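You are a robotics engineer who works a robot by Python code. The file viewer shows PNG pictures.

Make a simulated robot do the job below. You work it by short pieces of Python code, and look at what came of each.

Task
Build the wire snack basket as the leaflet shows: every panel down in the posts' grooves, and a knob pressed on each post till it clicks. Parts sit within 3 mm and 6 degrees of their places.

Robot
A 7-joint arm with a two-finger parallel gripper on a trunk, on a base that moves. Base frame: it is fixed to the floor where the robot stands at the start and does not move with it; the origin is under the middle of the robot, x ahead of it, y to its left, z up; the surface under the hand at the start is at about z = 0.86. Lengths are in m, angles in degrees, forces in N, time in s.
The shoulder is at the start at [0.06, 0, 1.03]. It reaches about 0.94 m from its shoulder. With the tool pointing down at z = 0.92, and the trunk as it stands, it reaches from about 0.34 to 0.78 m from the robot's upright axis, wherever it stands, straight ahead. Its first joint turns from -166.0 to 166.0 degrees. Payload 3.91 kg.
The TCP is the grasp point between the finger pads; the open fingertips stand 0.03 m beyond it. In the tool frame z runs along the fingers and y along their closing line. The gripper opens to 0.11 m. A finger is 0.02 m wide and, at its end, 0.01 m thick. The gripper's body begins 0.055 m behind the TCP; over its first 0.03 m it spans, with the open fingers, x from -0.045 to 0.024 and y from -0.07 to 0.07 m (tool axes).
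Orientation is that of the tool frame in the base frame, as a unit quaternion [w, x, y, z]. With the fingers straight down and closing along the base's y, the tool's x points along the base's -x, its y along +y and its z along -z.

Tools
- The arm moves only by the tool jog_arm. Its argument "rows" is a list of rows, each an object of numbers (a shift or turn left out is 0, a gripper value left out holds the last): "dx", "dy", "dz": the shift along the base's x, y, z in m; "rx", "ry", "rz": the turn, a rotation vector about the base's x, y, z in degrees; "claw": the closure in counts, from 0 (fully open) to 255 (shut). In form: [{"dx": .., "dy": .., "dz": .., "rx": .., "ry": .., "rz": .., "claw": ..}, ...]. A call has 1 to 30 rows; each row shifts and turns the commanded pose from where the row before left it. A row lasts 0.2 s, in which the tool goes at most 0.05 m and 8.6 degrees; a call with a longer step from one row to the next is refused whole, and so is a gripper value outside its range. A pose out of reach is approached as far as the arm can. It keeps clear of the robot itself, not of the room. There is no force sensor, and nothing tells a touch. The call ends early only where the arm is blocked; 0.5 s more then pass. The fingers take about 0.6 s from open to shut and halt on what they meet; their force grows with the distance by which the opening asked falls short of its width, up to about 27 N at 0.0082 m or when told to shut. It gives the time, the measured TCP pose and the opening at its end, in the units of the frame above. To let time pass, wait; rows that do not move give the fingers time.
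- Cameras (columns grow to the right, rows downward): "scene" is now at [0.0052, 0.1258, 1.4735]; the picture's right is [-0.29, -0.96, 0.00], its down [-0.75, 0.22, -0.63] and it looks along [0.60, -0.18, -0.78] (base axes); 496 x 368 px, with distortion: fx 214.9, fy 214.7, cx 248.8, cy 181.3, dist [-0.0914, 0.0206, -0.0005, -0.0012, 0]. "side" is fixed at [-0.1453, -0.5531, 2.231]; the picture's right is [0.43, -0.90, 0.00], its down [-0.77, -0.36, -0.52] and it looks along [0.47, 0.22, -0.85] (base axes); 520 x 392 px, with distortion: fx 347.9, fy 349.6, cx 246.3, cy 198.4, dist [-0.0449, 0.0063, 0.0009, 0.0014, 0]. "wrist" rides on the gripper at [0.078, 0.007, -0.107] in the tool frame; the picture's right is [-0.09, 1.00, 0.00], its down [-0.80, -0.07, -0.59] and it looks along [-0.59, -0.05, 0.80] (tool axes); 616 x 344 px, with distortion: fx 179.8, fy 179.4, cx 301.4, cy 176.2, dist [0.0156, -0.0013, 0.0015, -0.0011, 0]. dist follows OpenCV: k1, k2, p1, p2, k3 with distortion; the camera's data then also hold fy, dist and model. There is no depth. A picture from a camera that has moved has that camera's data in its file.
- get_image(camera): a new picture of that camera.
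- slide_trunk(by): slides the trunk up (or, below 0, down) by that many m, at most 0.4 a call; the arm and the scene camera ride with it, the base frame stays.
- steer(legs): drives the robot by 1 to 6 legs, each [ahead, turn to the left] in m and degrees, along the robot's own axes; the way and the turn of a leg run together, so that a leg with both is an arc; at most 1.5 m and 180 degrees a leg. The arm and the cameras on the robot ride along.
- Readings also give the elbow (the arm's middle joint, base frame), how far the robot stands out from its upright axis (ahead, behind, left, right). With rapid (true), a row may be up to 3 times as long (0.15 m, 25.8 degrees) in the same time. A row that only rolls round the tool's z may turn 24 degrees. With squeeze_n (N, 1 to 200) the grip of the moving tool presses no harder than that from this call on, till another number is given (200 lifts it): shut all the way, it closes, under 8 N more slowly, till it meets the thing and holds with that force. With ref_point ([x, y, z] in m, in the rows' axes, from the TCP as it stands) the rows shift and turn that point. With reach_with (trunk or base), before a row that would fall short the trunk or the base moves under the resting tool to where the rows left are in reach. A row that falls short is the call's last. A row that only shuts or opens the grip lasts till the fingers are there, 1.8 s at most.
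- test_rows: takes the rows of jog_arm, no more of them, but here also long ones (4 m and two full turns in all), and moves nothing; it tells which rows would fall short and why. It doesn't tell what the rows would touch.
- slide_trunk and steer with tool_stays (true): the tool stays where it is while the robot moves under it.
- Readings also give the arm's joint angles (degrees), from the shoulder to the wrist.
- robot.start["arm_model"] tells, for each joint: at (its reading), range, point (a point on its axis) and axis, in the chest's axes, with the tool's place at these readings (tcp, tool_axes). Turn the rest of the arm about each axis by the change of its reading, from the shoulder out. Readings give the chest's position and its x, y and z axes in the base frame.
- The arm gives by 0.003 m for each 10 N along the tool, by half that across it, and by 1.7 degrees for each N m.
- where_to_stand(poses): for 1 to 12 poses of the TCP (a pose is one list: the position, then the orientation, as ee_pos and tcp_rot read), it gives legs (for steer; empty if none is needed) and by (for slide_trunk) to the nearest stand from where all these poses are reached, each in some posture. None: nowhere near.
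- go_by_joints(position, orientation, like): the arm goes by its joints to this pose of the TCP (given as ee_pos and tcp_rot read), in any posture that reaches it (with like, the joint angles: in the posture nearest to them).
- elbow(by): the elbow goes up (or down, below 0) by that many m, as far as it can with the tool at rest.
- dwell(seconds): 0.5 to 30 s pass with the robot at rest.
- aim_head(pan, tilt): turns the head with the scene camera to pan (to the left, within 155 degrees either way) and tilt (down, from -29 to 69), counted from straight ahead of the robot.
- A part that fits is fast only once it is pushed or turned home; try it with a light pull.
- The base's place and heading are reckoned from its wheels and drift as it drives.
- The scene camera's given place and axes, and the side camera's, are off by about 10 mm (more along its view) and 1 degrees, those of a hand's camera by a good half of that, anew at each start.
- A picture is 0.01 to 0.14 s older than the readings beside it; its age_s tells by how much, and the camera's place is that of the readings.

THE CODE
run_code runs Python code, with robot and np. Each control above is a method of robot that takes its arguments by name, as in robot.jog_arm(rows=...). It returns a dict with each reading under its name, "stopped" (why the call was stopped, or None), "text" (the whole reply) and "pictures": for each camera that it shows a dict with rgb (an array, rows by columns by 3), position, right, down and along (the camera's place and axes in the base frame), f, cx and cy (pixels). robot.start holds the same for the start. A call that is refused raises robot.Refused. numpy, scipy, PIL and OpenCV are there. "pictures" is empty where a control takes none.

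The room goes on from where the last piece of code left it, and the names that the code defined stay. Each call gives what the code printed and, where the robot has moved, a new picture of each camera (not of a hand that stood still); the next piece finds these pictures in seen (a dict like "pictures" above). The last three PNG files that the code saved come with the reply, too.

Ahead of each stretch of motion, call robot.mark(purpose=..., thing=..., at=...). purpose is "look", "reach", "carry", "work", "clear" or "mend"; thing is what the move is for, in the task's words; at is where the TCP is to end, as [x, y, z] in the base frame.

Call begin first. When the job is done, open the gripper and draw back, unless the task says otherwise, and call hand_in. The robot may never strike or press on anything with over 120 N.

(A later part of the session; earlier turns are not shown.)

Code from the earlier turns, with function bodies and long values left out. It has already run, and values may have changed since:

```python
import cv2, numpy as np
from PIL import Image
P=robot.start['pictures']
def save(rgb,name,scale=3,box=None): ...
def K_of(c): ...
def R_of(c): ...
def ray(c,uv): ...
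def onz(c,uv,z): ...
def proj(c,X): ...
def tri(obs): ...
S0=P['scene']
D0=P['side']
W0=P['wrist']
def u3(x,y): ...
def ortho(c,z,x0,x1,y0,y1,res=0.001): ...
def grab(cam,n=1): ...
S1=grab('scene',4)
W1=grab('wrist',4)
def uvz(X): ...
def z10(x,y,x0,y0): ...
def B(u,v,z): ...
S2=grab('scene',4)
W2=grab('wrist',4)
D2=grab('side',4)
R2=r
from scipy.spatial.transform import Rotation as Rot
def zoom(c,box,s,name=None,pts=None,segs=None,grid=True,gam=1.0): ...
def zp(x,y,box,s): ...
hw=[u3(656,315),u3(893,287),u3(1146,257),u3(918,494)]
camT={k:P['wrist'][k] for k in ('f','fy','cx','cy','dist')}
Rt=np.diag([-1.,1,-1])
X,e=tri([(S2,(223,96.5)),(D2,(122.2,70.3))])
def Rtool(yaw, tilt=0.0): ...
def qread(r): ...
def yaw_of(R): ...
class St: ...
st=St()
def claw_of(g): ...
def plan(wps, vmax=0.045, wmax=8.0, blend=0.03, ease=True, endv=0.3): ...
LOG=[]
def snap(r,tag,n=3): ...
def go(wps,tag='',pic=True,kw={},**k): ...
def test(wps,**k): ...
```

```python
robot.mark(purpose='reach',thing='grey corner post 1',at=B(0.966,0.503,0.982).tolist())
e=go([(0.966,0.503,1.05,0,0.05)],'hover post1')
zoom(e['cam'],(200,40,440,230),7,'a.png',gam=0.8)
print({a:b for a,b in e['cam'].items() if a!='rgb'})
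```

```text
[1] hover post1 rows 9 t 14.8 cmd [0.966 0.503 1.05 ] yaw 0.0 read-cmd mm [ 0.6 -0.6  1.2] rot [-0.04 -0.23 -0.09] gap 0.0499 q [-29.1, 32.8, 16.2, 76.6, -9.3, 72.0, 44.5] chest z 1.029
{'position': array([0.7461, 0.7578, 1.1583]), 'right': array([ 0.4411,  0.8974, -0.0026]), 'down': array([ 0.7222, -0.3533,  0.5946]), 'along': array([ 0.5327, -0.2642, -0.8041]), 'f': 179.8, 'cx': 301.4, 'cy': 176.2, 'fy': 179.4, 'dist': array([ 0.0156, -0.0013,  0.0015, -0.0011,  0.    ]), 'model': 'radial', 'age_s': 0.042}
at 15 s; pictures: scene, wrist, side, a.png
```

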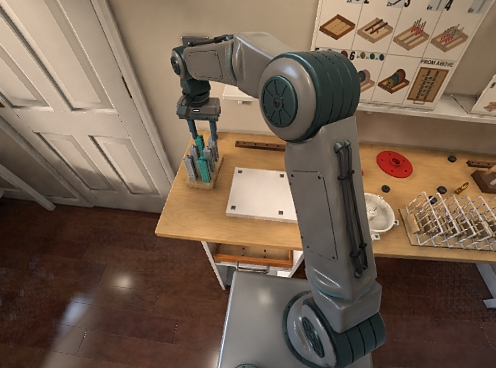

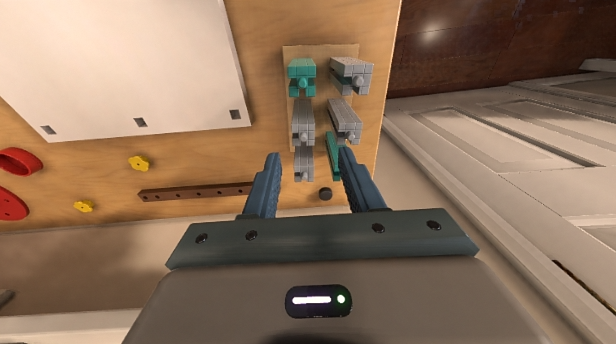

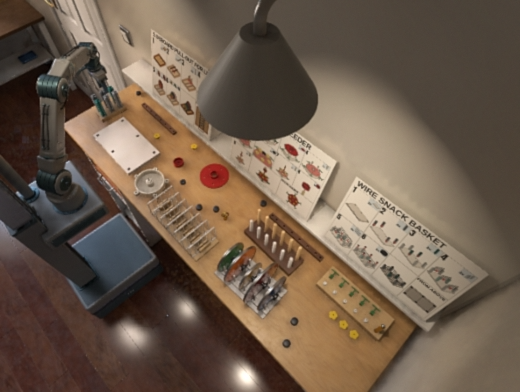

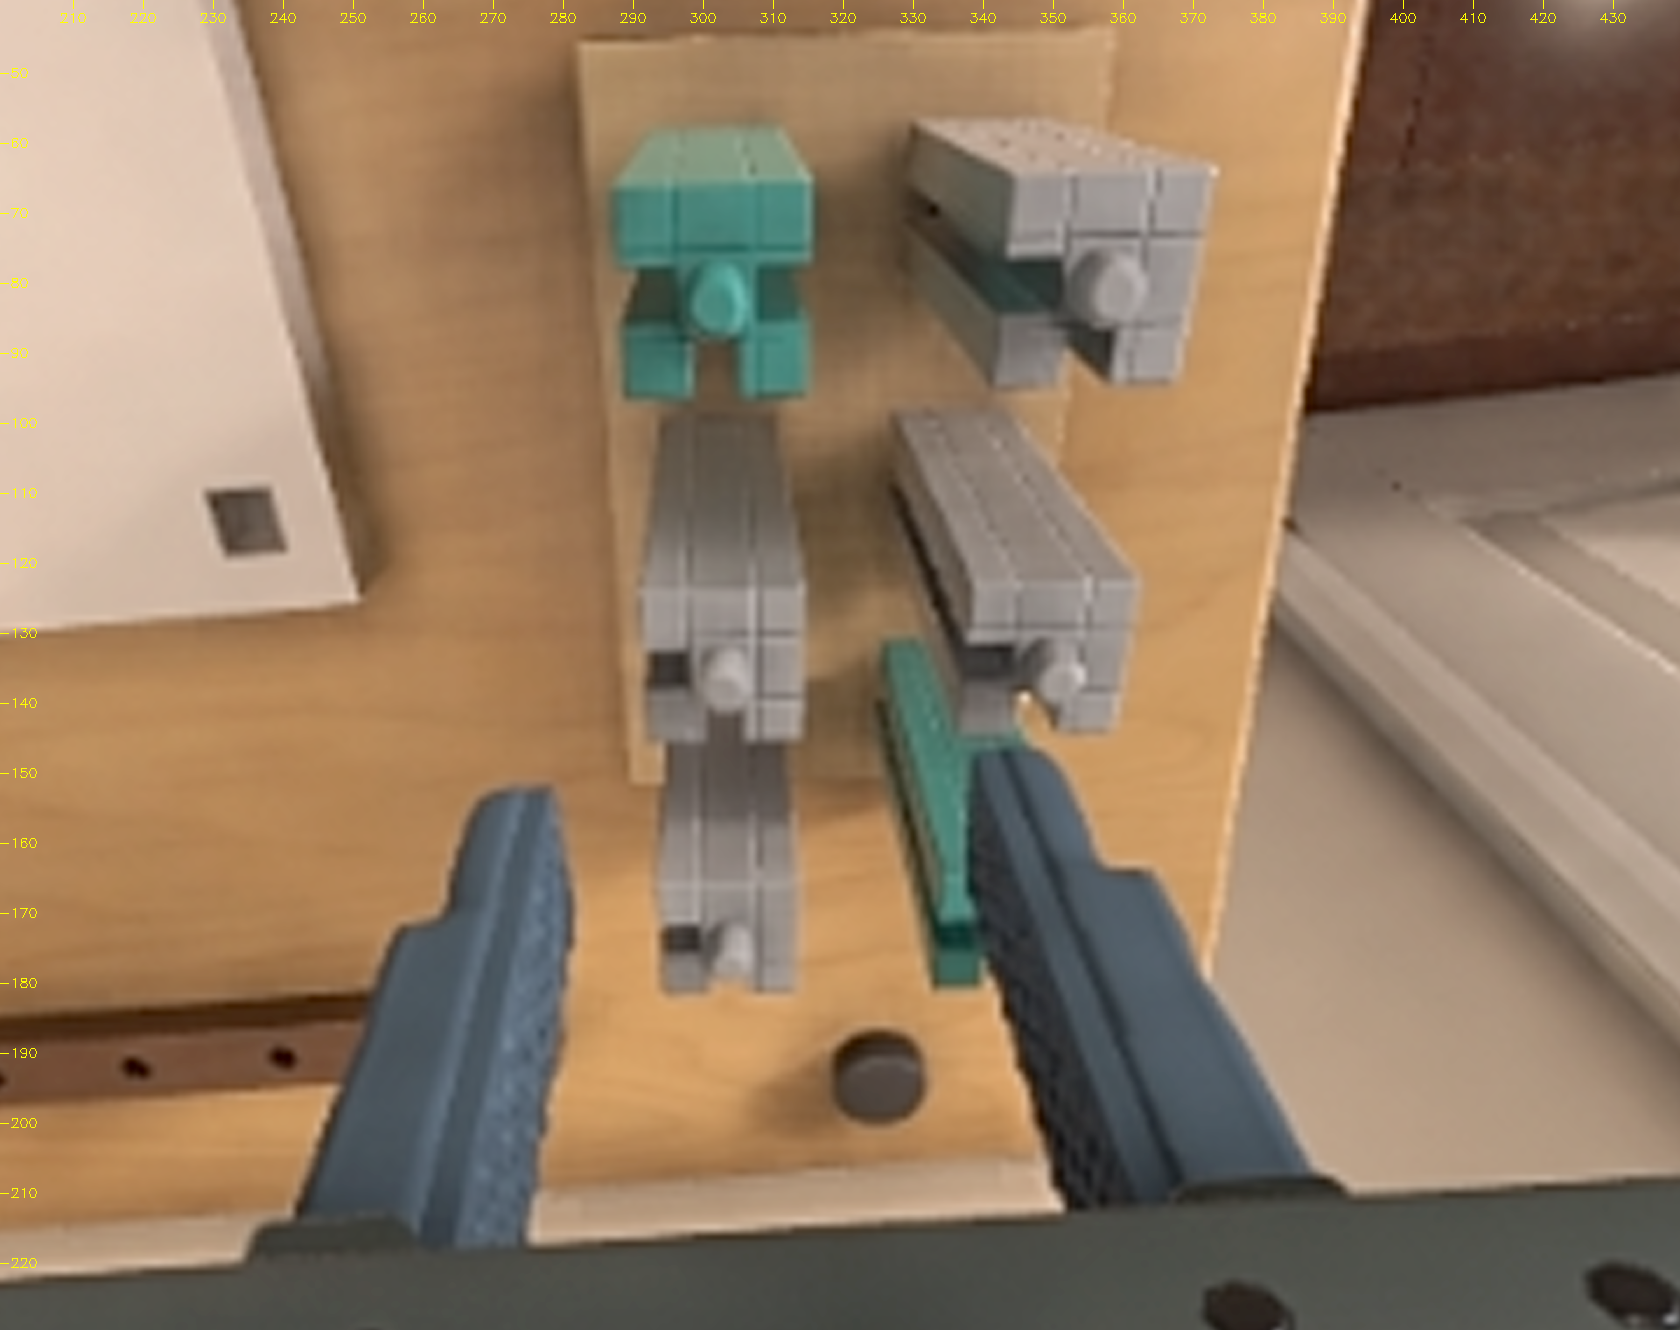

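```python
from scipy.optimize import least_squares
from scipy.ndimage import map_coordinates
from scipy.sparse import lil_matrix
Rc0=(Rot.from_quat([0,1,0,0]).inv()*Rot.from_matrix(R_of(W0))).as_matrix()   # given camera axes in the tool frame
for e in LOG:
    Rr=e['R'].as_matrix(); print(Rr.T@(e['cam']['position']-B(*e['p'])), Rot.from_matrix((Rr@Rc0).T@R_of(e['cam'])).as_rotvec(degrees=True))
PAR={};PRI={}
def par(n,v,s): PAR[n]=float(v);PRI[n]=(float(v),s)
for n,v in zip(('cx','cy','cz'),(0.078,0.007,-0.107)): par(n,v,0.005)
for n in ('crx','cry','crz'): par(n,0,0.7)
PAR['cx']=0.082;PAR['cy']=0.002
par('fw',0.0187,0.002);par('fz',0.03,0.0007);par('fx',0,0.0007);par('fg',0,0.0007)
par('pl_u',0.712,0.02);par('pl_v',0.425,0.02);par('pl_z',0.875,0.02);par('pl_y',0,3);par('pl_a',0.152,0.01);par('pl_b',0.152,0.01);par('pl_m',0.019,0.01);par('pl_h',0.014,0.005)
par('po_w',0.024,0.003);par('po_h',0.10,0.02);par('rk_z',0.88,0.02);par('po_g',0.0075,0.002)
RACK={'RF':(0.968,0.450),'RM':(0.966,0.501),'RB':(0.964,0.552),'LF':(1.015,0.453),'LM':(1.013,0.504),'LB':(1.011,0.555)}
for k,(u,v) in RACK.items(): par(k+'_u',u,0.02);par(k+'_v',v,0.02);par(k+'_y',-2,5)
def addview(i):
    e=LOG[i]; Rm=Rot.from_matrix(R_of(e['cam'])@Rc0.T); e['R0']=Rm.as_matrix()
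    for n,v in zip('uvz',e['p']): par(f'v{i}_{n}',v,0.0006)
    for n in ('rx','ry','rz'): par(f'v{i}_{n}',0,0.08)
def rv(a,b,c): return cv2.Rodrigues(np.radians([a,b,c]))[0]
def tcp(i,p=None):
    p=p or PAR; s=f'v{i}_'
    return B(p[s+'u'],p[s+'v'],p[s+'z']), rv(p[s+'rx'],p[s+'ry'],p[s+'rz'])@LOG[i]['R0']
def campose(i,p=None):
    p=p or PAR; t,R=tcp(i,p)
    return t+R@np.array([p['cx'],p['cy'],p['cz']]), R@rv(p['crx'],p['cry'],p['crz'])@Rc0
def cam(i):
    o,R=campose(i); c=dict(LOG[i]['cam']); c.update(position=o,right=R[:,0],down=R[:,1],along=R[:,2]); return c
def fproj(o,R,X,c=W0):
    Y=(X-o)@R; x,y=Y[...,0]/Y[...,2],Y[...,1]/Y[...,2]; k1,k2,p1,p2,_=c['dist']; r2=x*x+y*y; f=1+k1*r2+k2*r2*r2
    return np.stack([c['cx']+c['f']*(x*f+2*p1*x*y+p2*(r2+2*x*x)),c['cy']+c['fy']*(y*f+p1*(r2+2*y*y)+2*p2*x*y)],-1)
def Rz(yaw): return rv(0,0,yaw-21)    # local x = v, y = u
def rect(x0,x1,y0,y1,z): 
    q=[(x0,y0,z),(x1,y0,z),(x1,y1,z),(x0,y1,z)]; return [(q[i],q[(i+1)%4]) for i in range(4)]
HOLES={'FL':(-.5,1),'FM':(-.5,0),'FR':(-.5,-1),'BL':(.5,1),'BM':(.5,0),'BR':(.5,-1)}
def plate_pose(p,pre='pl'): return B(p[pre+'_u'],p[pre+'_v'],p['pl_z']),Rz(p[pre+'_y'])
def plate_segs(p,i=None,pre='pl'):
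    a,b,m,h=p['pl_a'],p['pl_b'],p['pl_m'],p['pl_h']/2
    S=rect(-b/2-m,b/2+m,-a-m,a+m,0)
    for x,y in HOLES.values(): S+=rect(x*b-h,x*b+h,y*a-h,y*a+h,0)
    t,R=plate_pose(p,pre); return np.array(S)@R.T+t
def hole(k,p=None,pre='pl'):
    p=p or PAR; t,R=plate_pose(p,pre); x,y=HOLES[k]; return t+R@np.array([x*p['pl_b'],y*p['pl_a'],0])
def post_local(p):
    w,g,h=p['po_w']/2,p['po_g']/2,p['po_h']; S=[]
    for sx in(-1,1):
        for sy in(-1,1):
            S+=[((sx*w,sy*w,0),(sx*w,sy*g,0)),((sx*w,sy*w,0),(sx*g,sy*w,0)),((sx*w,sy*w,0),(sx*w,sy*w,-h)),((sx*w,sy*w,-h),(sx*w,sy*g,-h)),((sx*w,sy*w,-h),(sx*g,sy*w,-h))]
    return np.array(S)
def rack_pose(k,p): return B(p[k+'_u'],p[k+'_v'],p['rk_z']+p['po_h']),Rz(p[k+'_y'])
def finger_segs(p,i):
    g=(LOG[i]['gap']+p['fg'])/2;w=p['fw']/2;z=p['fz'];x=p['fx'];S=[]
    for s in(-1,1): S+=[((x+w,s*g,z),(x-w,s*g,z)),((x+w,s*g,z),(x+w,s*(g+0.005),z)),((x-w,s*g,z),(x-w,s*g,z-0.012))]
    t,R=tcp(i,p); return np.array(S)@R.T+t
OBJ={'plate':plate_segs,'fing':finger_segs};POSE={}
def mkpost(name,posef):
    POSE[name]=posef
    def f(p,i):
        t,R=posef(p,i); return post_local(p)@R.T+t
    OBJ[name]=f
for k in RACK: mkpost(k,lambda p,i,k=k:rack_pose(k,p))
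def hitbox(o,X,t,R,lo,hi):
    a=(o-t)@R;d=(X-o)@R;d=np.where(np.abs(d)<1e-9,1e-9,d)
    t0=(np.array(lo)-a)/d;t1=(np.array(hi)-a)/d
    tn=np.minimum(t0,t1).max(1);tf=np.maximum(t0,t1).min(1)
    return (tn<tf)&(tn<1)&(tf>0)
def occluded(i,X,name,present):
    o,_=campose(i);t,R=tcp(i);g=LOG[i]['gap']/2;m=np.zeros(len(X),bool)
    if name!='fing':
        for s in(-1,1):
            y=sorted([s*(g-0.0012),s*(g+0.012)]);m|=hitbox(o,X,t,R,(-.012,y[0],-.06),(.012,y[1],.0315))
            y=sorted([s*(g-0.0012),s*(g+0.02)]);m|=hitbox(o,X,t,R,(-.013,y[0],-.06),(.013,y[1],.002))
        m|=hitbox(o,X,t,R,(-.045,-.075,-.11),(.026,.075,-.05))
    for k in present:
        if k in POSE:
            t,R=POSE[k](PAR,i);w=PAR['po_w']/2+(-0.0004 if k==name else 0.0015);h=PAR['po_h']
            m|=hitbox(o,X,t,R,(-w,-w,-h+(0.0004 if k==name else 0)),(w,w,-0.0004 if k==name else 0.001))
            m|=hitbox(o,X,t,R,(-.0048,-.0048,0),(.0048,.0048,.011))
    return m
OBS={}
def measure(i,names,present=None,rng=2.5,step=2.0,minmag=7,skip=None):
    present=names if present is None else present
    im=LOG[i]['cam']['rgb'].astype(float); o,R=campose(i)
    for name in names:
        S=OBJ[name](PAR,i); si=[];ts=[]
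        for j,(a,b) in enumerate(S):
            if skip and skip(name,j): continue
            tt=np.linspace(0,1,400);Xs=a+(b-a)*tt[:,None]
            ok=(Xs-o)@R[:,2]>0.03
            if ok.sum()<5: continue
            tt=tt[ok];q=fproj(o,R,Xs[ok]);s=np.r_[0,np.cumsum(np.linalg.norm(np.diff(q,axis=0),axis=1))];L=s[-1]
            if L<3.5 or L>4000: continue
            stp=step if L<40 else step*2
            n=int((L-3)/stp)+1; ss=L/2+(np.arange(n)-(n-1)/2)*stp
            si+=[j]*n;ts+=list(np.interp(ss,s,tt))
        OBS.pop((i,name),None)
        if not si: continue
        si=np.array(si);ts=np.array(ts);D=S[si,1]-S[si,0];X=S[si,0]+D*ts[:,None]
        q=fproj(o,R,X);tg=fproj(o,R,X+D*1e-3)-q;tg/=np.linalg.norm(tg,axis=1,keepdims=True);nr=np.c_[-tg[:,1],tg[:,0]]
        ok=(q[:,0]>4)&(q[:,0]<611)&(q[:,1]>4)&(q[:,1]<339)&~occluded(i,X,name,present)
        si,ts,q,tg,nr=si[ok],ts[ok],q[ok],tg[ok],nr[ok]
        if not len(si): continue
        d=np.arange(-rng-.75,rng+.76,.125)
        prof=0
        for al in(-.7,0,.7):
            pp=q[:,None]+nr[:,None]*d[None,:,None]+al*tg[:,None]
            prof=prof+np.stack([map_coordinates(im[...,ch],[pp[...,1],pp[...,0]],order=3,mode='nearest') for ch in range(3)],-1)/3
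        g=np.linalg.norm(prof[:,12:]-prof[:,:-12],axis=-1)/np.sqrt(3);dd=d[6:-6]
        loc=np.zeros_like(g,bool);loc[:,1:-1]=(g[:,1:-1]>=g[:,:-2])&(g[:,1:-1]>g[:,2:])
        sc=np.where(loc,g*np.exp(-.5*(dd/(rng*.6))**2),0);k=sc.argmax(1);ar=np.arange(len(k));k=np.clip(k,1,len(dd)-2)
        mag=g[ar,k];ok=(sc.max(1)>0)&(mag>minmag)
        off=dd[k]+.125*.5*(g[ar,k-1]-g[ar,k+1])/np.minimum(g[ar,k-1]-2*g[ar,k]+g[ar,k+1],-1e-6)
        if ok.any(): OBS[(i,name)]=dict(si=si[ok],t=ts[ok],px=(q+nr*off[:,None])[ok],n=nr[ok],w=np.clip(mag[ok]/30,.3,1)/0.45)
PTS=[]   # (view, function of params -> 3D point, pixel, sigma)
def solve(free,views,verbose=True):
    keys=[k for k in OBS if k[0] in views]; pts=[q for q in PTS if q[0] in views]
    sc=np.array([PRI[n][1] for n in free]);mu=np.array([PRI[n][0] for n in free])
    def part(p,k):
        ob=OBS[k];o,R=campose(k[0],p);S=OBJ[k[1]](p,k[0])[ob['si']];X=S[:,0]+(S[:,1]-S[:,0])*ob['t'][:,None]
        return ((fproj(o,R,X)-ob['px'])*ob['n']).sum(1)
    class T(dict):
        def __getitem__(s,k): s.used.add(k); return dict.__getitem__(s,k)
    blocks=[(lambda p,k=k:part(p,k),OBS[k]['w'],True) for k in keys]+[(lambda p,q=q:fproj(*campose(q[0],p),q[1](p))-q[2],np.ones(2)/q[3],False) for q in pts]
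    deps=[]
    for f,_,_ in blocks:
        t=T(PAR);t.used=set();f(t);deps.append([j for j,n in enumerate(free) if n in t.used])
    for it in range(12):
        x=np.array([PAR[n] for n in free]);H=np.eye(len(free));gr=(x-mu)/sc
        for (f,w,rob),dp in zip(blocks,deps):
            if not dp: continue
            r0=f(PAR);J=[]
            for j in dp:
                p=dict(PAR);p[free[j]]+=sc[j]*1e-4;J.append((f(p)-r0)/1e-4)
            J=np.array(J).T;ww=w**2/(1+(r0/(0.45 if it>2 else 1.2))**2) if rob else w**2
            H[np.ix_(dp,dp)]+=J.T@(J*ww[:,None]);gr[dp]+=J.T@(r0*ww)
        dx=-np.linalg.solve(H,gr)
        for n,v in zip(free,x+dx*sc): PAR[n]=float(v)
        if it>3 and np.abs(dx).max()<2e-3: break
    sd=np.sqrt(np.diag(np.linalg.inv(H)))*sc
    if verbose: print('res',{k:(len(OBS[k]['t']),round(float(np.median(np.abs(part(PAR,k)))),2)) for k in keys if k[0]>=max(views)-1})
    return dict(zip(free,sd))
def show(names,sd=None):
    print(', '.join(f"{n} {PAR[n]*(1000 if PRI[n][1]<0.06 else 1):.2f}"+(f"±{sd[n]*(1000 if PRI[n][1]<0.06 else 1):.2f}" if sd and n in sd else '') for n in names))
def overlay(i,names,box,s,fn,extra=[],gam=0.85):
    c=cam(i);segs=[];pts=[]
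    for n in names:
        segs+=[(a,b) for a,b in OBJ[n](PAR,i) if min((a-c['position'])@c['along'],(b-c['position'])@c['along'])>0.02]
        if (i,n) in OBS: pts+=list(OBS[(i,n)]['px'])
    im=zoom(c,box,s,None,None,segs+extra,gam=gam)
    for p in pts: cv2.circle(im,(int((p[0]-box[0]+.5)*s),int((p[1]-box[1]+.5)*s)),1,(0,255,0),-1)
    Image.fromarray(im).save(fn)
addview(0);addview(1)
def rp(k,sx,sy,dz=0): 
    def f(p):
        t,R=rack_pose(k,p); return t+R@np.array([sx*p['po_w']/2,sy*p['po_w']/2,-dz*p['po_h']])
    return f
def fp(i,sx,sy):
    def f(p):
        t,R=tcp(i,p); return t+R@np.array([p['fx']+sx*p['fw']/2,sy*(LOG[i]['gap']+p['fg'])/2,p['fz']])
    return f
b1=(200,40,440,230)
for k,px in [('FR',hw[0]),('FM',hw[1]),('FL',hw[2]),('BM',hw[3])]: PTS.append((0,lambda p,k=k:hole(k,p),np.array(px),.5))
for k,px in [('BL',zp(246,521,b1,7)),('BM',(140.5,122)),('BR',(48.5,129.5))]: PTS.append((1,lambda p,k=k:hole(k,p),np.array(px),1))
for k,sx,sy,dz,px in [('RF',-1,-1,0,(461,149.3)),('RF',-1,1,0,(476.5,149.3)),('RF',1,-1,0,(453,163.7)),('LF',-1,-1,0,(492,148.5)),('LF',-1,1,0,(508.5,148)),('RM',-1,-1,0,(445.5,175.8)),('LM',-1,1,0,(489.5,174.3)),('LB',-1,-1,0,(461,196.5)),('LB',-1,1,0,(474.5,196)),('RF',-1,-1,1,(423.5,126.7)),('LF',-1,-1,1,(448.5,125.5))]: PTS.append((0,rp(k,sx,sy,dz),np.array(px),.7))
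for k,sx,sy,dz,px in [('RF',-1,-1,0,(612,186)),('RF',-1,1,0,(812,181)),('RF',1,-1,0,(625,398)),('LF',-1,-1,0,(1015,175)),('LF',-1,1,0,(1217,166)),('LF',1,1,0,(1178,382)),('RM',-1,-1,0,(640,588)),('RM',1,1,0,(803,740)),('LM',-1,1,0,(1138,578)),('LM',1,-1,0,(960,735)),('RB',1,-1,0,(663,992)),('RB',1,1,0,(795,990)),('LB',1,-1,0,(935,986)),('RF',-1,-1,1,(650,131)),('LF',-1,-1,1,(914,121))]: PTS.append((1,rp(k,sx,sy,dz),np.array(zp(*px,b1,7)),.7))
for sx,sy,px in [(1,-1,(244.3,154.7)),(-1,-1,(250,172.3)),(1,1,(373.8,144.5)),(-1,1,(370.7,162.5))]: PTS.append((0,fp(0,sx,sy),np.array(px),.5))
CAL=['cx','cy','cz','crx','cry','crz','fw','fz','fx','fg']
sd=solve(list(PAR),[0,1]);show([n for n in PAR],sd)
PTS.clear()
for rng in (3,1.8):
    for i in(0,1): measure(i,['plate','fing']+list(RACK),rng=rng)
    sd=solve(list(PAR),[0,1])
show([n for n in PAR],sd)
overlay(1,['plate','fing']+list(RACK),(200,40,440,230),6,'a.png')
overlay(0,['plate','fing']+list(RACK),(195,60,525,215),5,'b.png')
```

```text
[ 0.0787  0.0088 -0.1063] [ 0.0135  0.1186 -0.0389]
[ 0.0773  0.0077 -0.1072] [0.0283 0.0701 0.0473]
res {}
cx 81.24±1.08, cy 1.34±0.63, cz -106.47±1.24, crx 0.03±0.18, cry 0.21±0.24, crz 0.17±0.16, fw 18.22±0.50, fz 29.99±0.69, fx -0.09±0.69, fg -0.05±0.68, pl_u 708.25±1.07, pl_v 422.27±1.48, pl_z 878.97±2.16, pl_y -0.18±0.24, pl_a 149.78±0.93, pl_b 149.74±1.04, pl_m 19.00±10.00, pl_h 14.00±5.00, po_w 24.03±0.32, po_h 101.51±1.56, rk_z 877.76±2.67, po_g 7.50±2.00, RF_u 965.66±0.70, RF_v 447.75±1.17, RF_y -4.16±1.04, RM_u 962.17±0.79, RM_v 497.75±1.38, RM_y -4.07±1.60, RB_u 958.40±1.13, RB_v 547.48±1.77, RB_y -3.34±3.01, LF_u 1013.87±0.87, LF_v 450.99±1.21, LF_y -3.55±0.99, LM_u 1010.18±0.92, LM_v 501.06±1.43, LM_y -2.43±1.77, LB_u 1006.96±1.08, LB_v 550.52±1.80, LB_y -2.59±2.57, v0_u 720.76±0.59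, v0_v 354.81±0.57, v0_z 1125.45±0.58, v0_rx 0.02±0.08, v0_ry 0.01±0.08, v0_rz 0.00±0.07, v1_u 966.65±0.59, v1_v 502.44±0.57, v1_z 1051.25±0.58, v1_rx -0.02±0.08, v1_ry -0.01±0.08, v1_rz 0.00±0.08
res {(0, 'plate'): (157, 0.09), (0, 'fing'): (26, 0.06), (0, 'RF'): (48, 0.21), (0, 'RM'): (28, 0.27), (0, 'LF'): (44, 0.18), (0, 'LM'): (20, 0.12), (0, 'LB'): (4, 0.66), (1, 'plate'): (137, 0.05), (1, 'fing'): (26, 0.08), (1, 'RF'): (43, 0.18), (1, 'RM'): (52, 0.23), (1, 'RB'): (38, 0.2), (1, 'LF'): (69, 0.14), (1, 'LM'): (69, 0.27), (1, 'LB'): (44, 0.17)}
res {(0, 'plate'): (155, 0.09), (0, 'fing'): (27, 0.08), (0, 'RF'): (48, 0.19), (0, 'RM'): (29, 0.29), (0, 'LF'): (43, 0.17), (0, 'LM'): (21, 0.13), (0, 'LB'): (4, 0.72), (1, 'plate'): (138, 0.05), (1, 'fing'): (26, 0.09), (1, 'RF'): (45, 0.22), (1, 'RM'): (53, 0.18), (1, 'RB'): (38, 0.17), (1, 'LF'): (70, 0.14), (1, 'LM'): (68, 0.15), (1, 'LB'): (45, 0.14)}
cx 82.63±0.80, cy 0.94±0.32, cz -107.79±0.88, crx 0.00±0.08, cry 0.03±0.10, crz 0.07±0.12, fw 19.13±0.35, fz 30.02±0.69, fx -0.13±0.69, fg 1.02±0.33, pl_u 708.03±0.71, pl_v 422.19±1.02, pl_z 880.48±1.41, pl_y -0.13±0.13, pl_a 149.86±0.50, pl_b 149.57±0.53, pl_m 20.11±0.13, pl_h 14.08±0.18, po_w 24.11±0.12, po_h 101.47±0.68, rk_z 880.74±1.60, po_g 7.46±2.00, RF_u 965.33±0.57, RF_v 446.85±0.97, RF_y -4.21±0.45, RM_u 961.92±0.58, RM_v 496.27±1.05, RM_y -3.69±0.57, RB_u 958.14±0.62, RB_v 546.32±1.21, RB_y -3.96±0.88, LF_u 1013.39±0.69, LF_v 449.99±1.00, LF_y -3.44±0.35, LM_u 1010.25±0.70, LM_v 499.97±1.09, LM_y -3.86±0.50, LB_u 1007.06±0.72, LB_v 549.37±1.24, LB_y -4.01±0.58, v0_u 720.72±0.58, v0_v 354.86±0.54, v0_z 1125.44±0.51, v0_rx 0.02±0.07, v0_ry 0.00±0.07, v0_rz -0.02±0.06, v1_u 966.68±0.58, v1_v 502.40±0.54, v1_z 1051.26±0.51, v1_rx -0.02±0.07, v1_ry -0.00±0.07, v1_rz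 0.02±0.06
at 15 s; pictures: a.png, b.png
```

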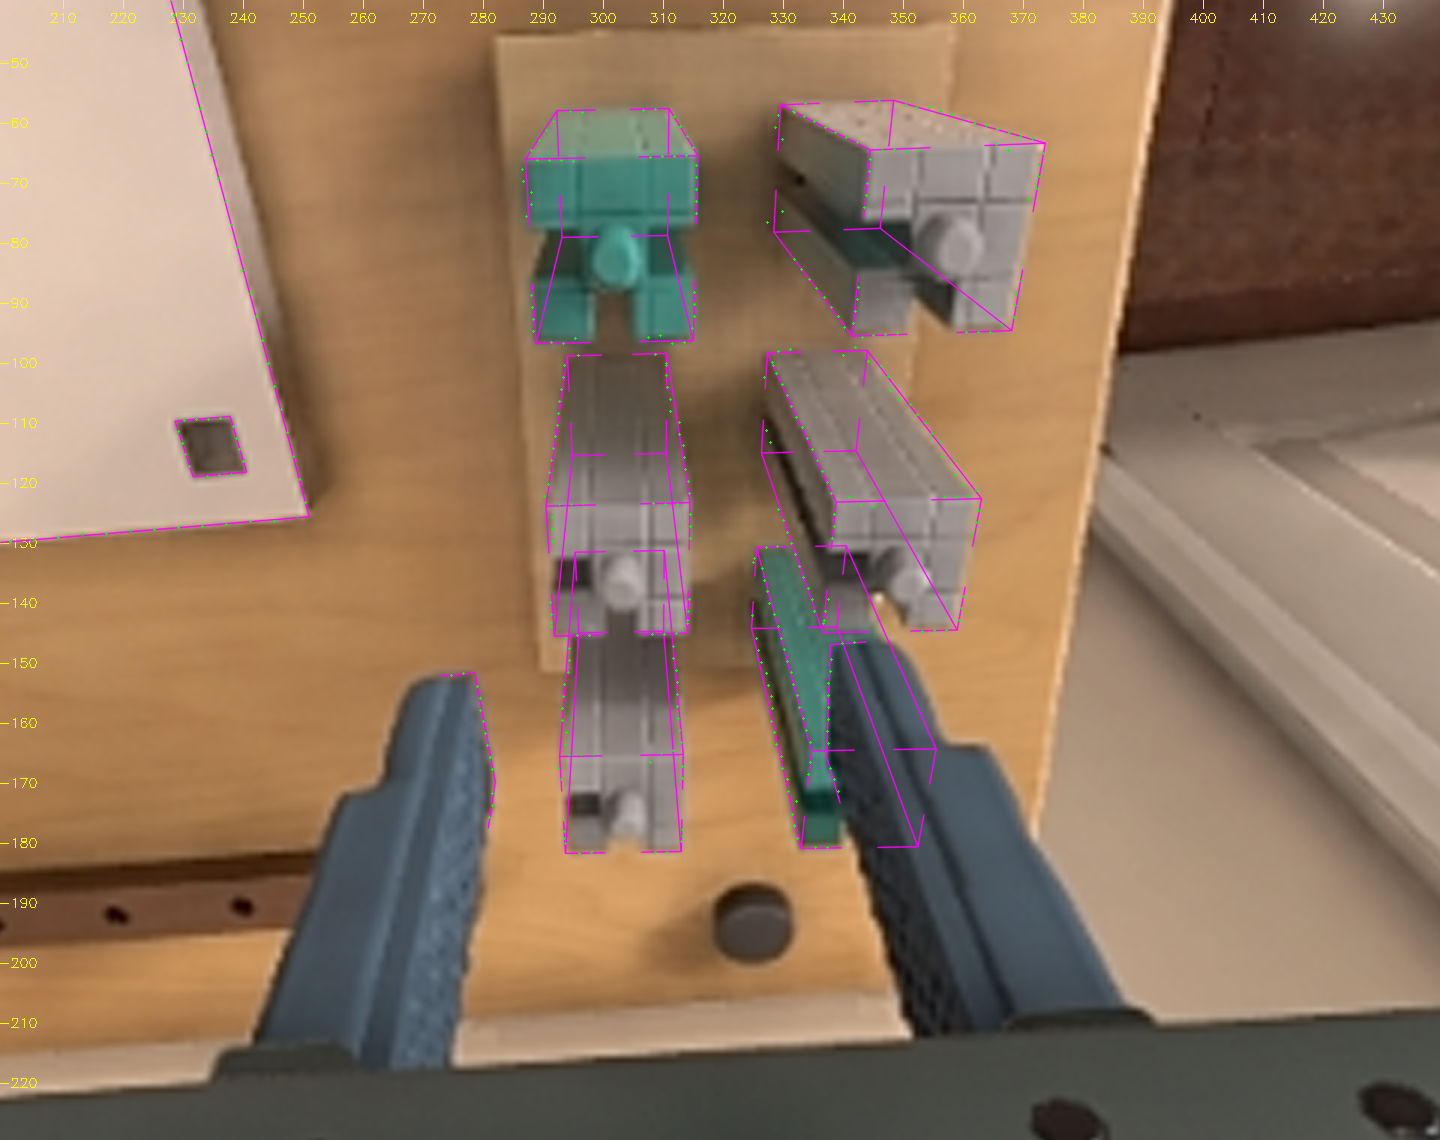

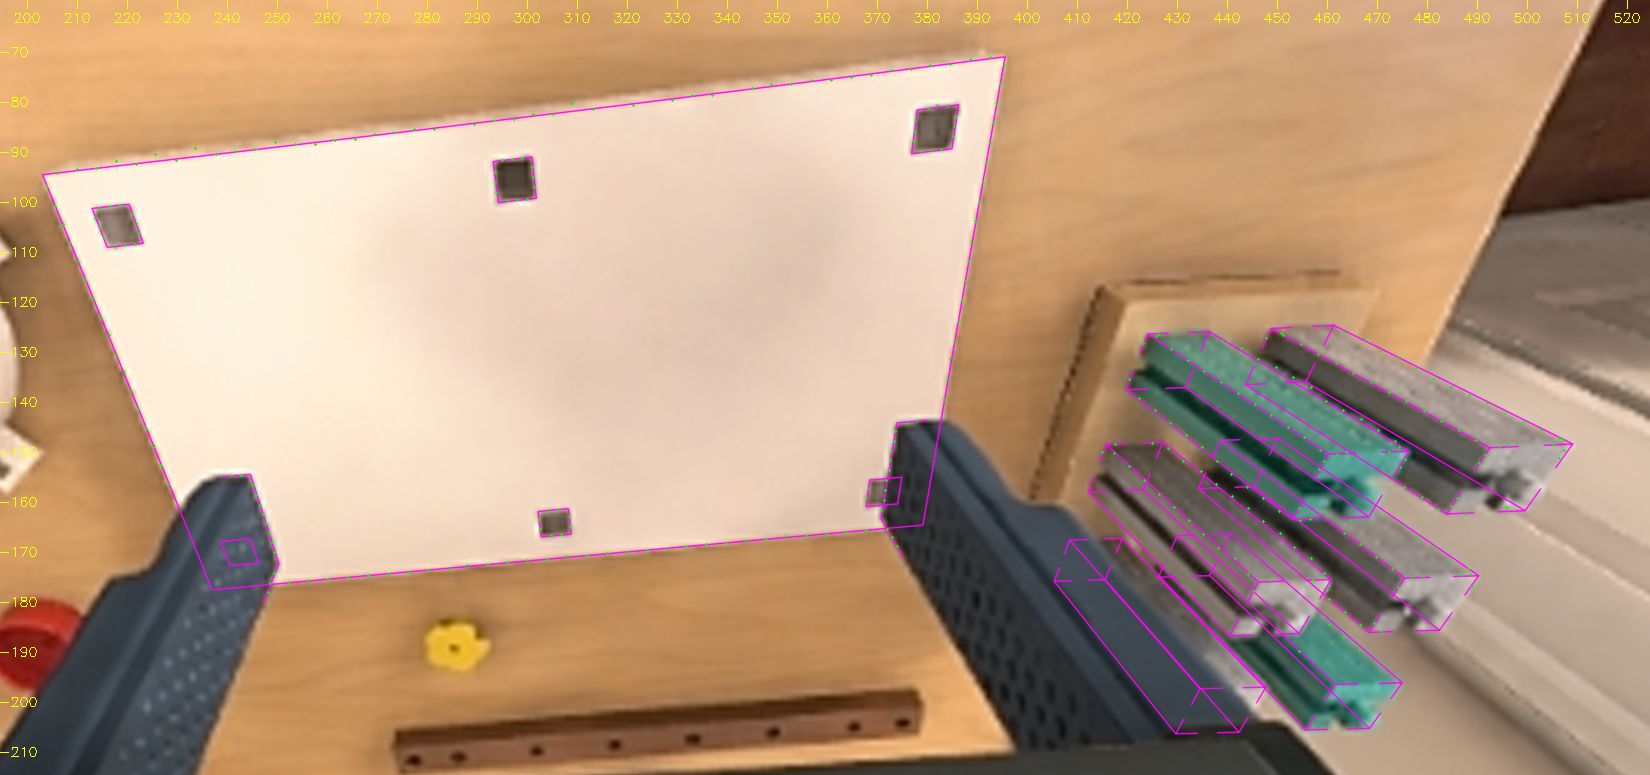

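```python
par('pl_a',0.15,0.00005);par('pl_b',0.15,0.00005)
def fit(views=None,free=None,verbose=True):
    views=list(range(len(LOG))) if views is None else views
    if free is None: free=[n for n in PAR if not(n[0]=='v' and n[1].isdigit())]
    free=list(free)+[f'v{i}_{n}' for i in views for n in('u','v','z','rx','ry','rz')]
    return solve(free,views,verbose)
sd=fit();show(CAL+['pl_u','pl_v','pl_z','pl_y','rk_z','po_h','RM_u','RM_v','RM_y'],sd)
u,v=PAR['RM_u']-0.0003,PAR['RM_v']+0.0003
e=go([(u,v,1.03,-3.8,0.036),(u,v,0.985)],'at post1',vmax=0.025,blend=0.01)
i=len(LOG)-1;addview(i)
inrack=list(RACK)
for rng in(3,1.8):
    measure(i,['plate','fing']+inrack,rng=rng); sd=fit()
show(CAL+['pl_u','pl_v','pl_z','pl_y','rk_z','po_h','RM_u','RM_v','RM_y'],sd)
t,R=tcp(i);print('post top in tool',(rack_pose('RM',PAR)[0]-t)@R)
overlay(i,['plate','fing']+inrack,(200,40,440,230),6,'a.png')
```

```text
res {(0, 'plate'): (155, 0.09), (0, 'fing'): (27, 0.08), (0, 'RF'): (48, 0.2), (0, 'RM'): (29, 0.29), (0, 'LF'): (43, 0.17), (0, 'LM'): (21, 0.14), (0, 'LB'): (4, 0.71), (1, 'plate'): (138, 0.06), (1, 'fing'): (26, 0.09), (1, 'RF'): (45, 0.23), (1, 'RM'): (53, 0.18), (1, 'RB'): (38, 0.17), (1, 'LF'): (70, 0.14), (1, 'LM'): (68, 0.14), (1, 'LB'): (45, 0.14)}
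cx 82.72±0.80, cy 0.88±0.30, cz -107.73±0.88, crx -0.01±0.08, cry -0.01±0.10, crz 0.05±0.12, fw 19.13±0.35, fz 30.02±0.69, fx -0.13±0.69, fg 1.02±0.33, pl_u 707.92±0.49, pl_v 422.46±0.98, pl_z 880.09±1.04, pl_y -0.12±0.13, rk_z 880.49±1.21, po_h 101.51±0.59, RM_u 962.07±0.51, RM_v 496.53±0.95, RM_y -3.68±0.57
[2] at post1 rows 4 t 15.9 cmd [0.9618 0.4968 0.985 ] yaw -3.8 read-cmd mm [ 2.3  0.4 -0.2] rot [-0.03 -0.23  0.2 ] gap 0.0359 q [-29.7, 34.8, 14.7, 84.3, -9.5, 62.3, 48.6] chest z 1.0291
res {(1, 'plate'): (138, 0.05), (1, 'fing'): (26, 0.09), (1, 'RF'): (45, 0.23), (1, 'RM'): (53, 0.23), (1, 'RB'): (38, 0.24), (1, 'LF'): (70, 0.15), (1, 'LM'): (68, 0.41), (1, 'LB'): (45, 0.12), (2, 'plate'): (149, 0.07), (2, 'fing'): (18, 0.06), (2, 'RF'): (76, 0.24), (2, 'RM'): (45, 0.5), (2, 'RB'): (6, 0.17), (2, 'LF'): (98, 0.38), (2, 'LM'): (44, 0.47)}
res {(1, 'plate'): (138, 0.05), (1, 'fing'): (26, 0.09), (1, 'RF'): (45, 0.27), (1, 'RM'): (53, 0.21), (1, 'RB'): (38, 0.22), (1, 'LF'): (70, 0.13), (1, 'LM'): (68, 0.38), (1, 'LB'): (45, 0.14), (2, 'plate'): (150, 0.06), (2, 'fing'): (26, 0.06), (2, 'RF'): (79, 0.18), (2, 'RM'): (47, 0.34), (2, 'RB'): (6, 0.12), (2, 'LF'): (103, 0.21), (2, 'LM'): (44, 0.63)}
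cx 82.83±0.76, cy 0.85±0.24, cz -107.79±0.82, crx -0.02±0.06, cry -0.05±0.07, crz 0.04±0.11, fw 19.12±0.32, fz 30.02±0.69, fx -0.20±0.69, fg 1.12±0.22, pl_u 708.48±0.39, pl_v 422.71±0.92, pl_z 879.90±0.94, pl_y -0.10±0.11, rk_z 880.42±1.09, po_h 101.66±0.55, RM_u 962.78±0.38, RM_v 496.72±0.86, RM_y -3.44±0.39
post top in tool [ 0.0003 -0.0004  0.003 ]
at 16 s; pictures: scene, wrist, side, a.png
```

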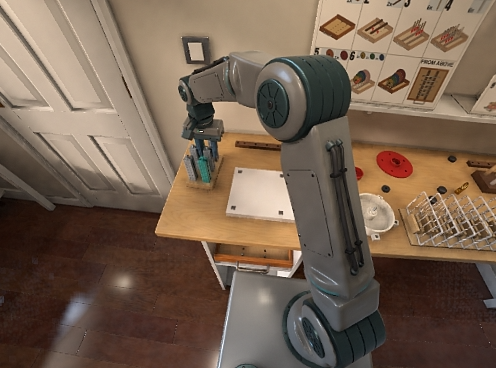

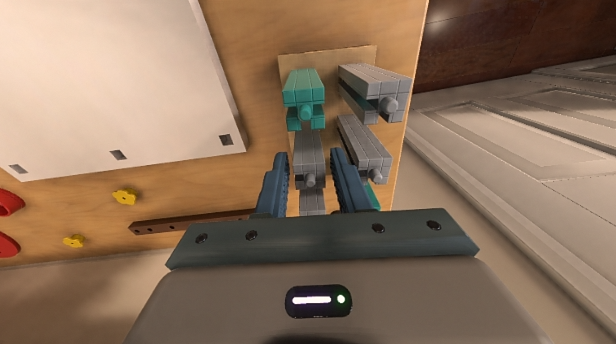

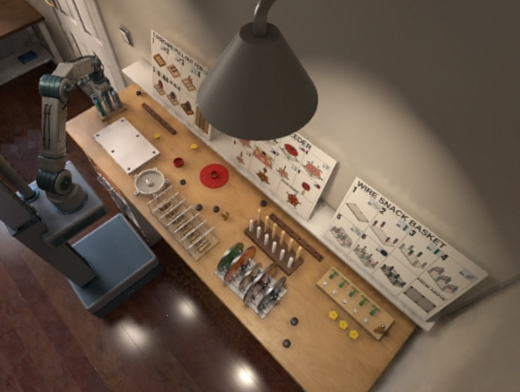

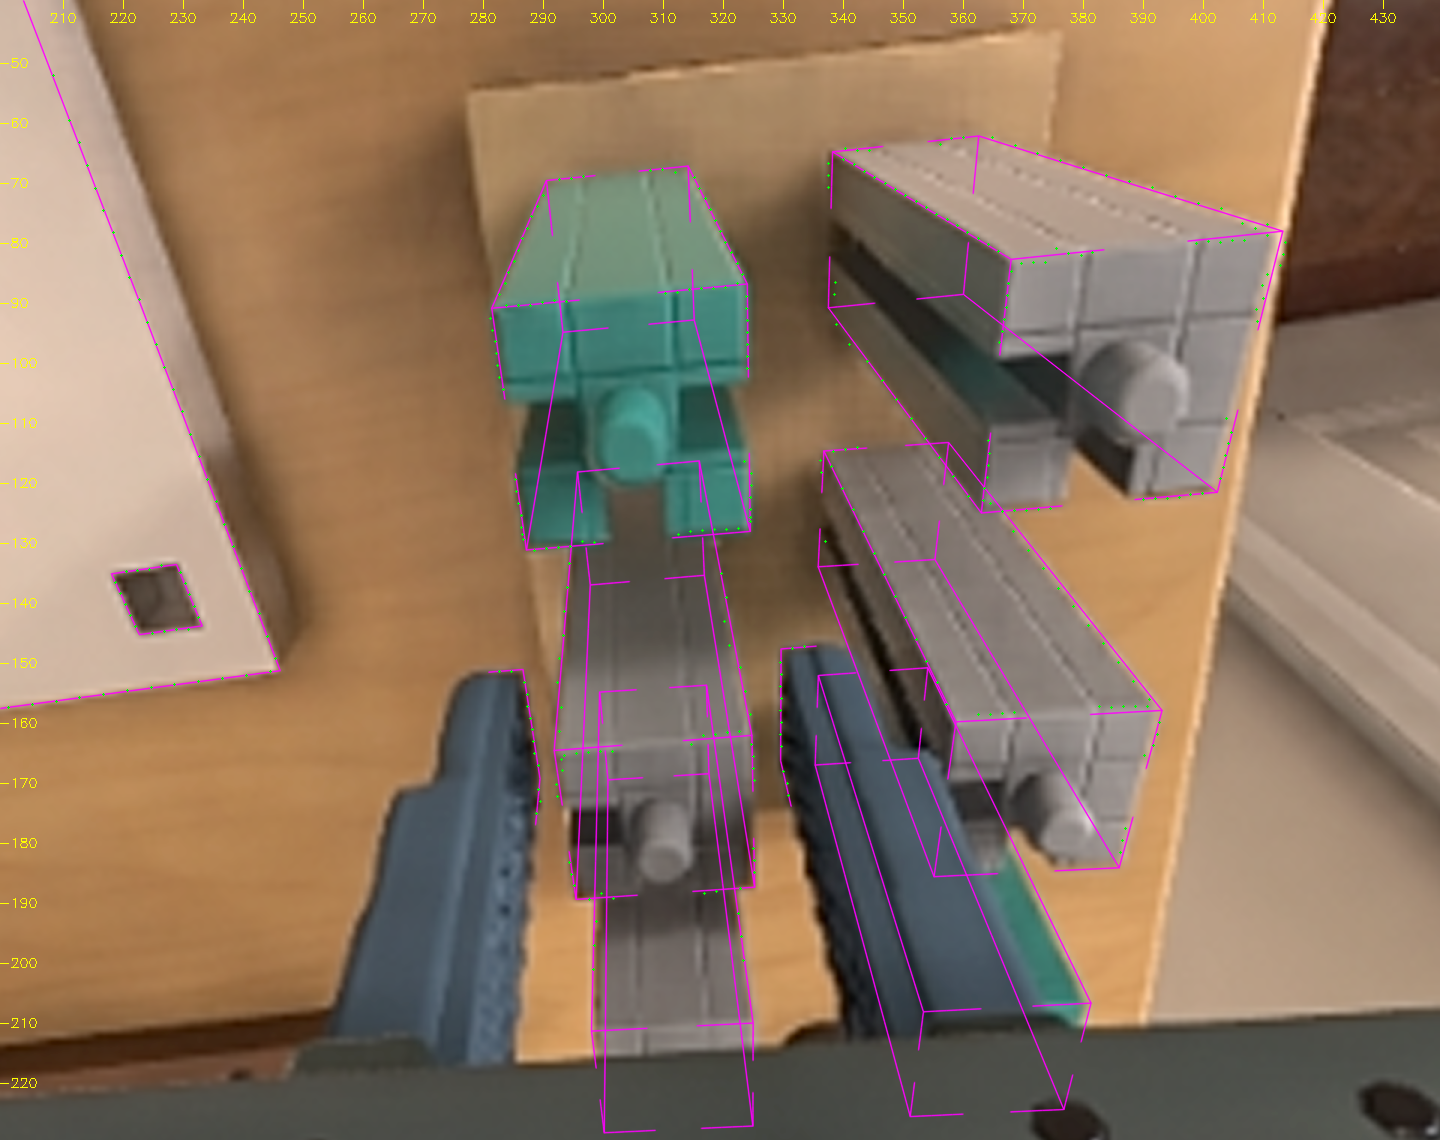

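```python
def grip(gap,**kw):
    c=int(round(claw_of(gap))); r=robot.jog_arm(rows=[dict(claw=c)],**kw); st.claw=float(c); st.r=r
    print('grip',r['finger_gap'],r['stopped'],'t',r['time_s'],'read-cmd',np.round((uvz(r['ee_pos'])[0]-st.p)*1000,1)); return r
grip(0)
robot.mark(purpose='carry',thing='grey corner post 1',at=(hole('FL')+[0,0,0.105]).tolist())
e=go([(None,None,1.03)],'lift post1',vmax=0.02)
zoom(e['cam'],(200,40,440,230),6,'a.png',gam=0.8)
zoom(grab('scene',3),(165,105,265,205),10,'b.png',gam=0.8)
```

```text
grip 0.0236 None t 16.5 read-cmd [ 2.8  0.1 -0.4]
[3] lift post1 rows 4 t 17.8 cmd [0.9618 0.4968 1.03  ] yaw -3.8 read-cmd mm [1.7 0.3 0.8] rot [-0.03 -0.23  0.2 ] gap 0.0238 q [-29.6, 32.4, 15.0, 80.5, -8.7, 68.3, 47.9] chest z 1.029
at 18 s; pictures: scene, wrist, side, a.png, b.png
```

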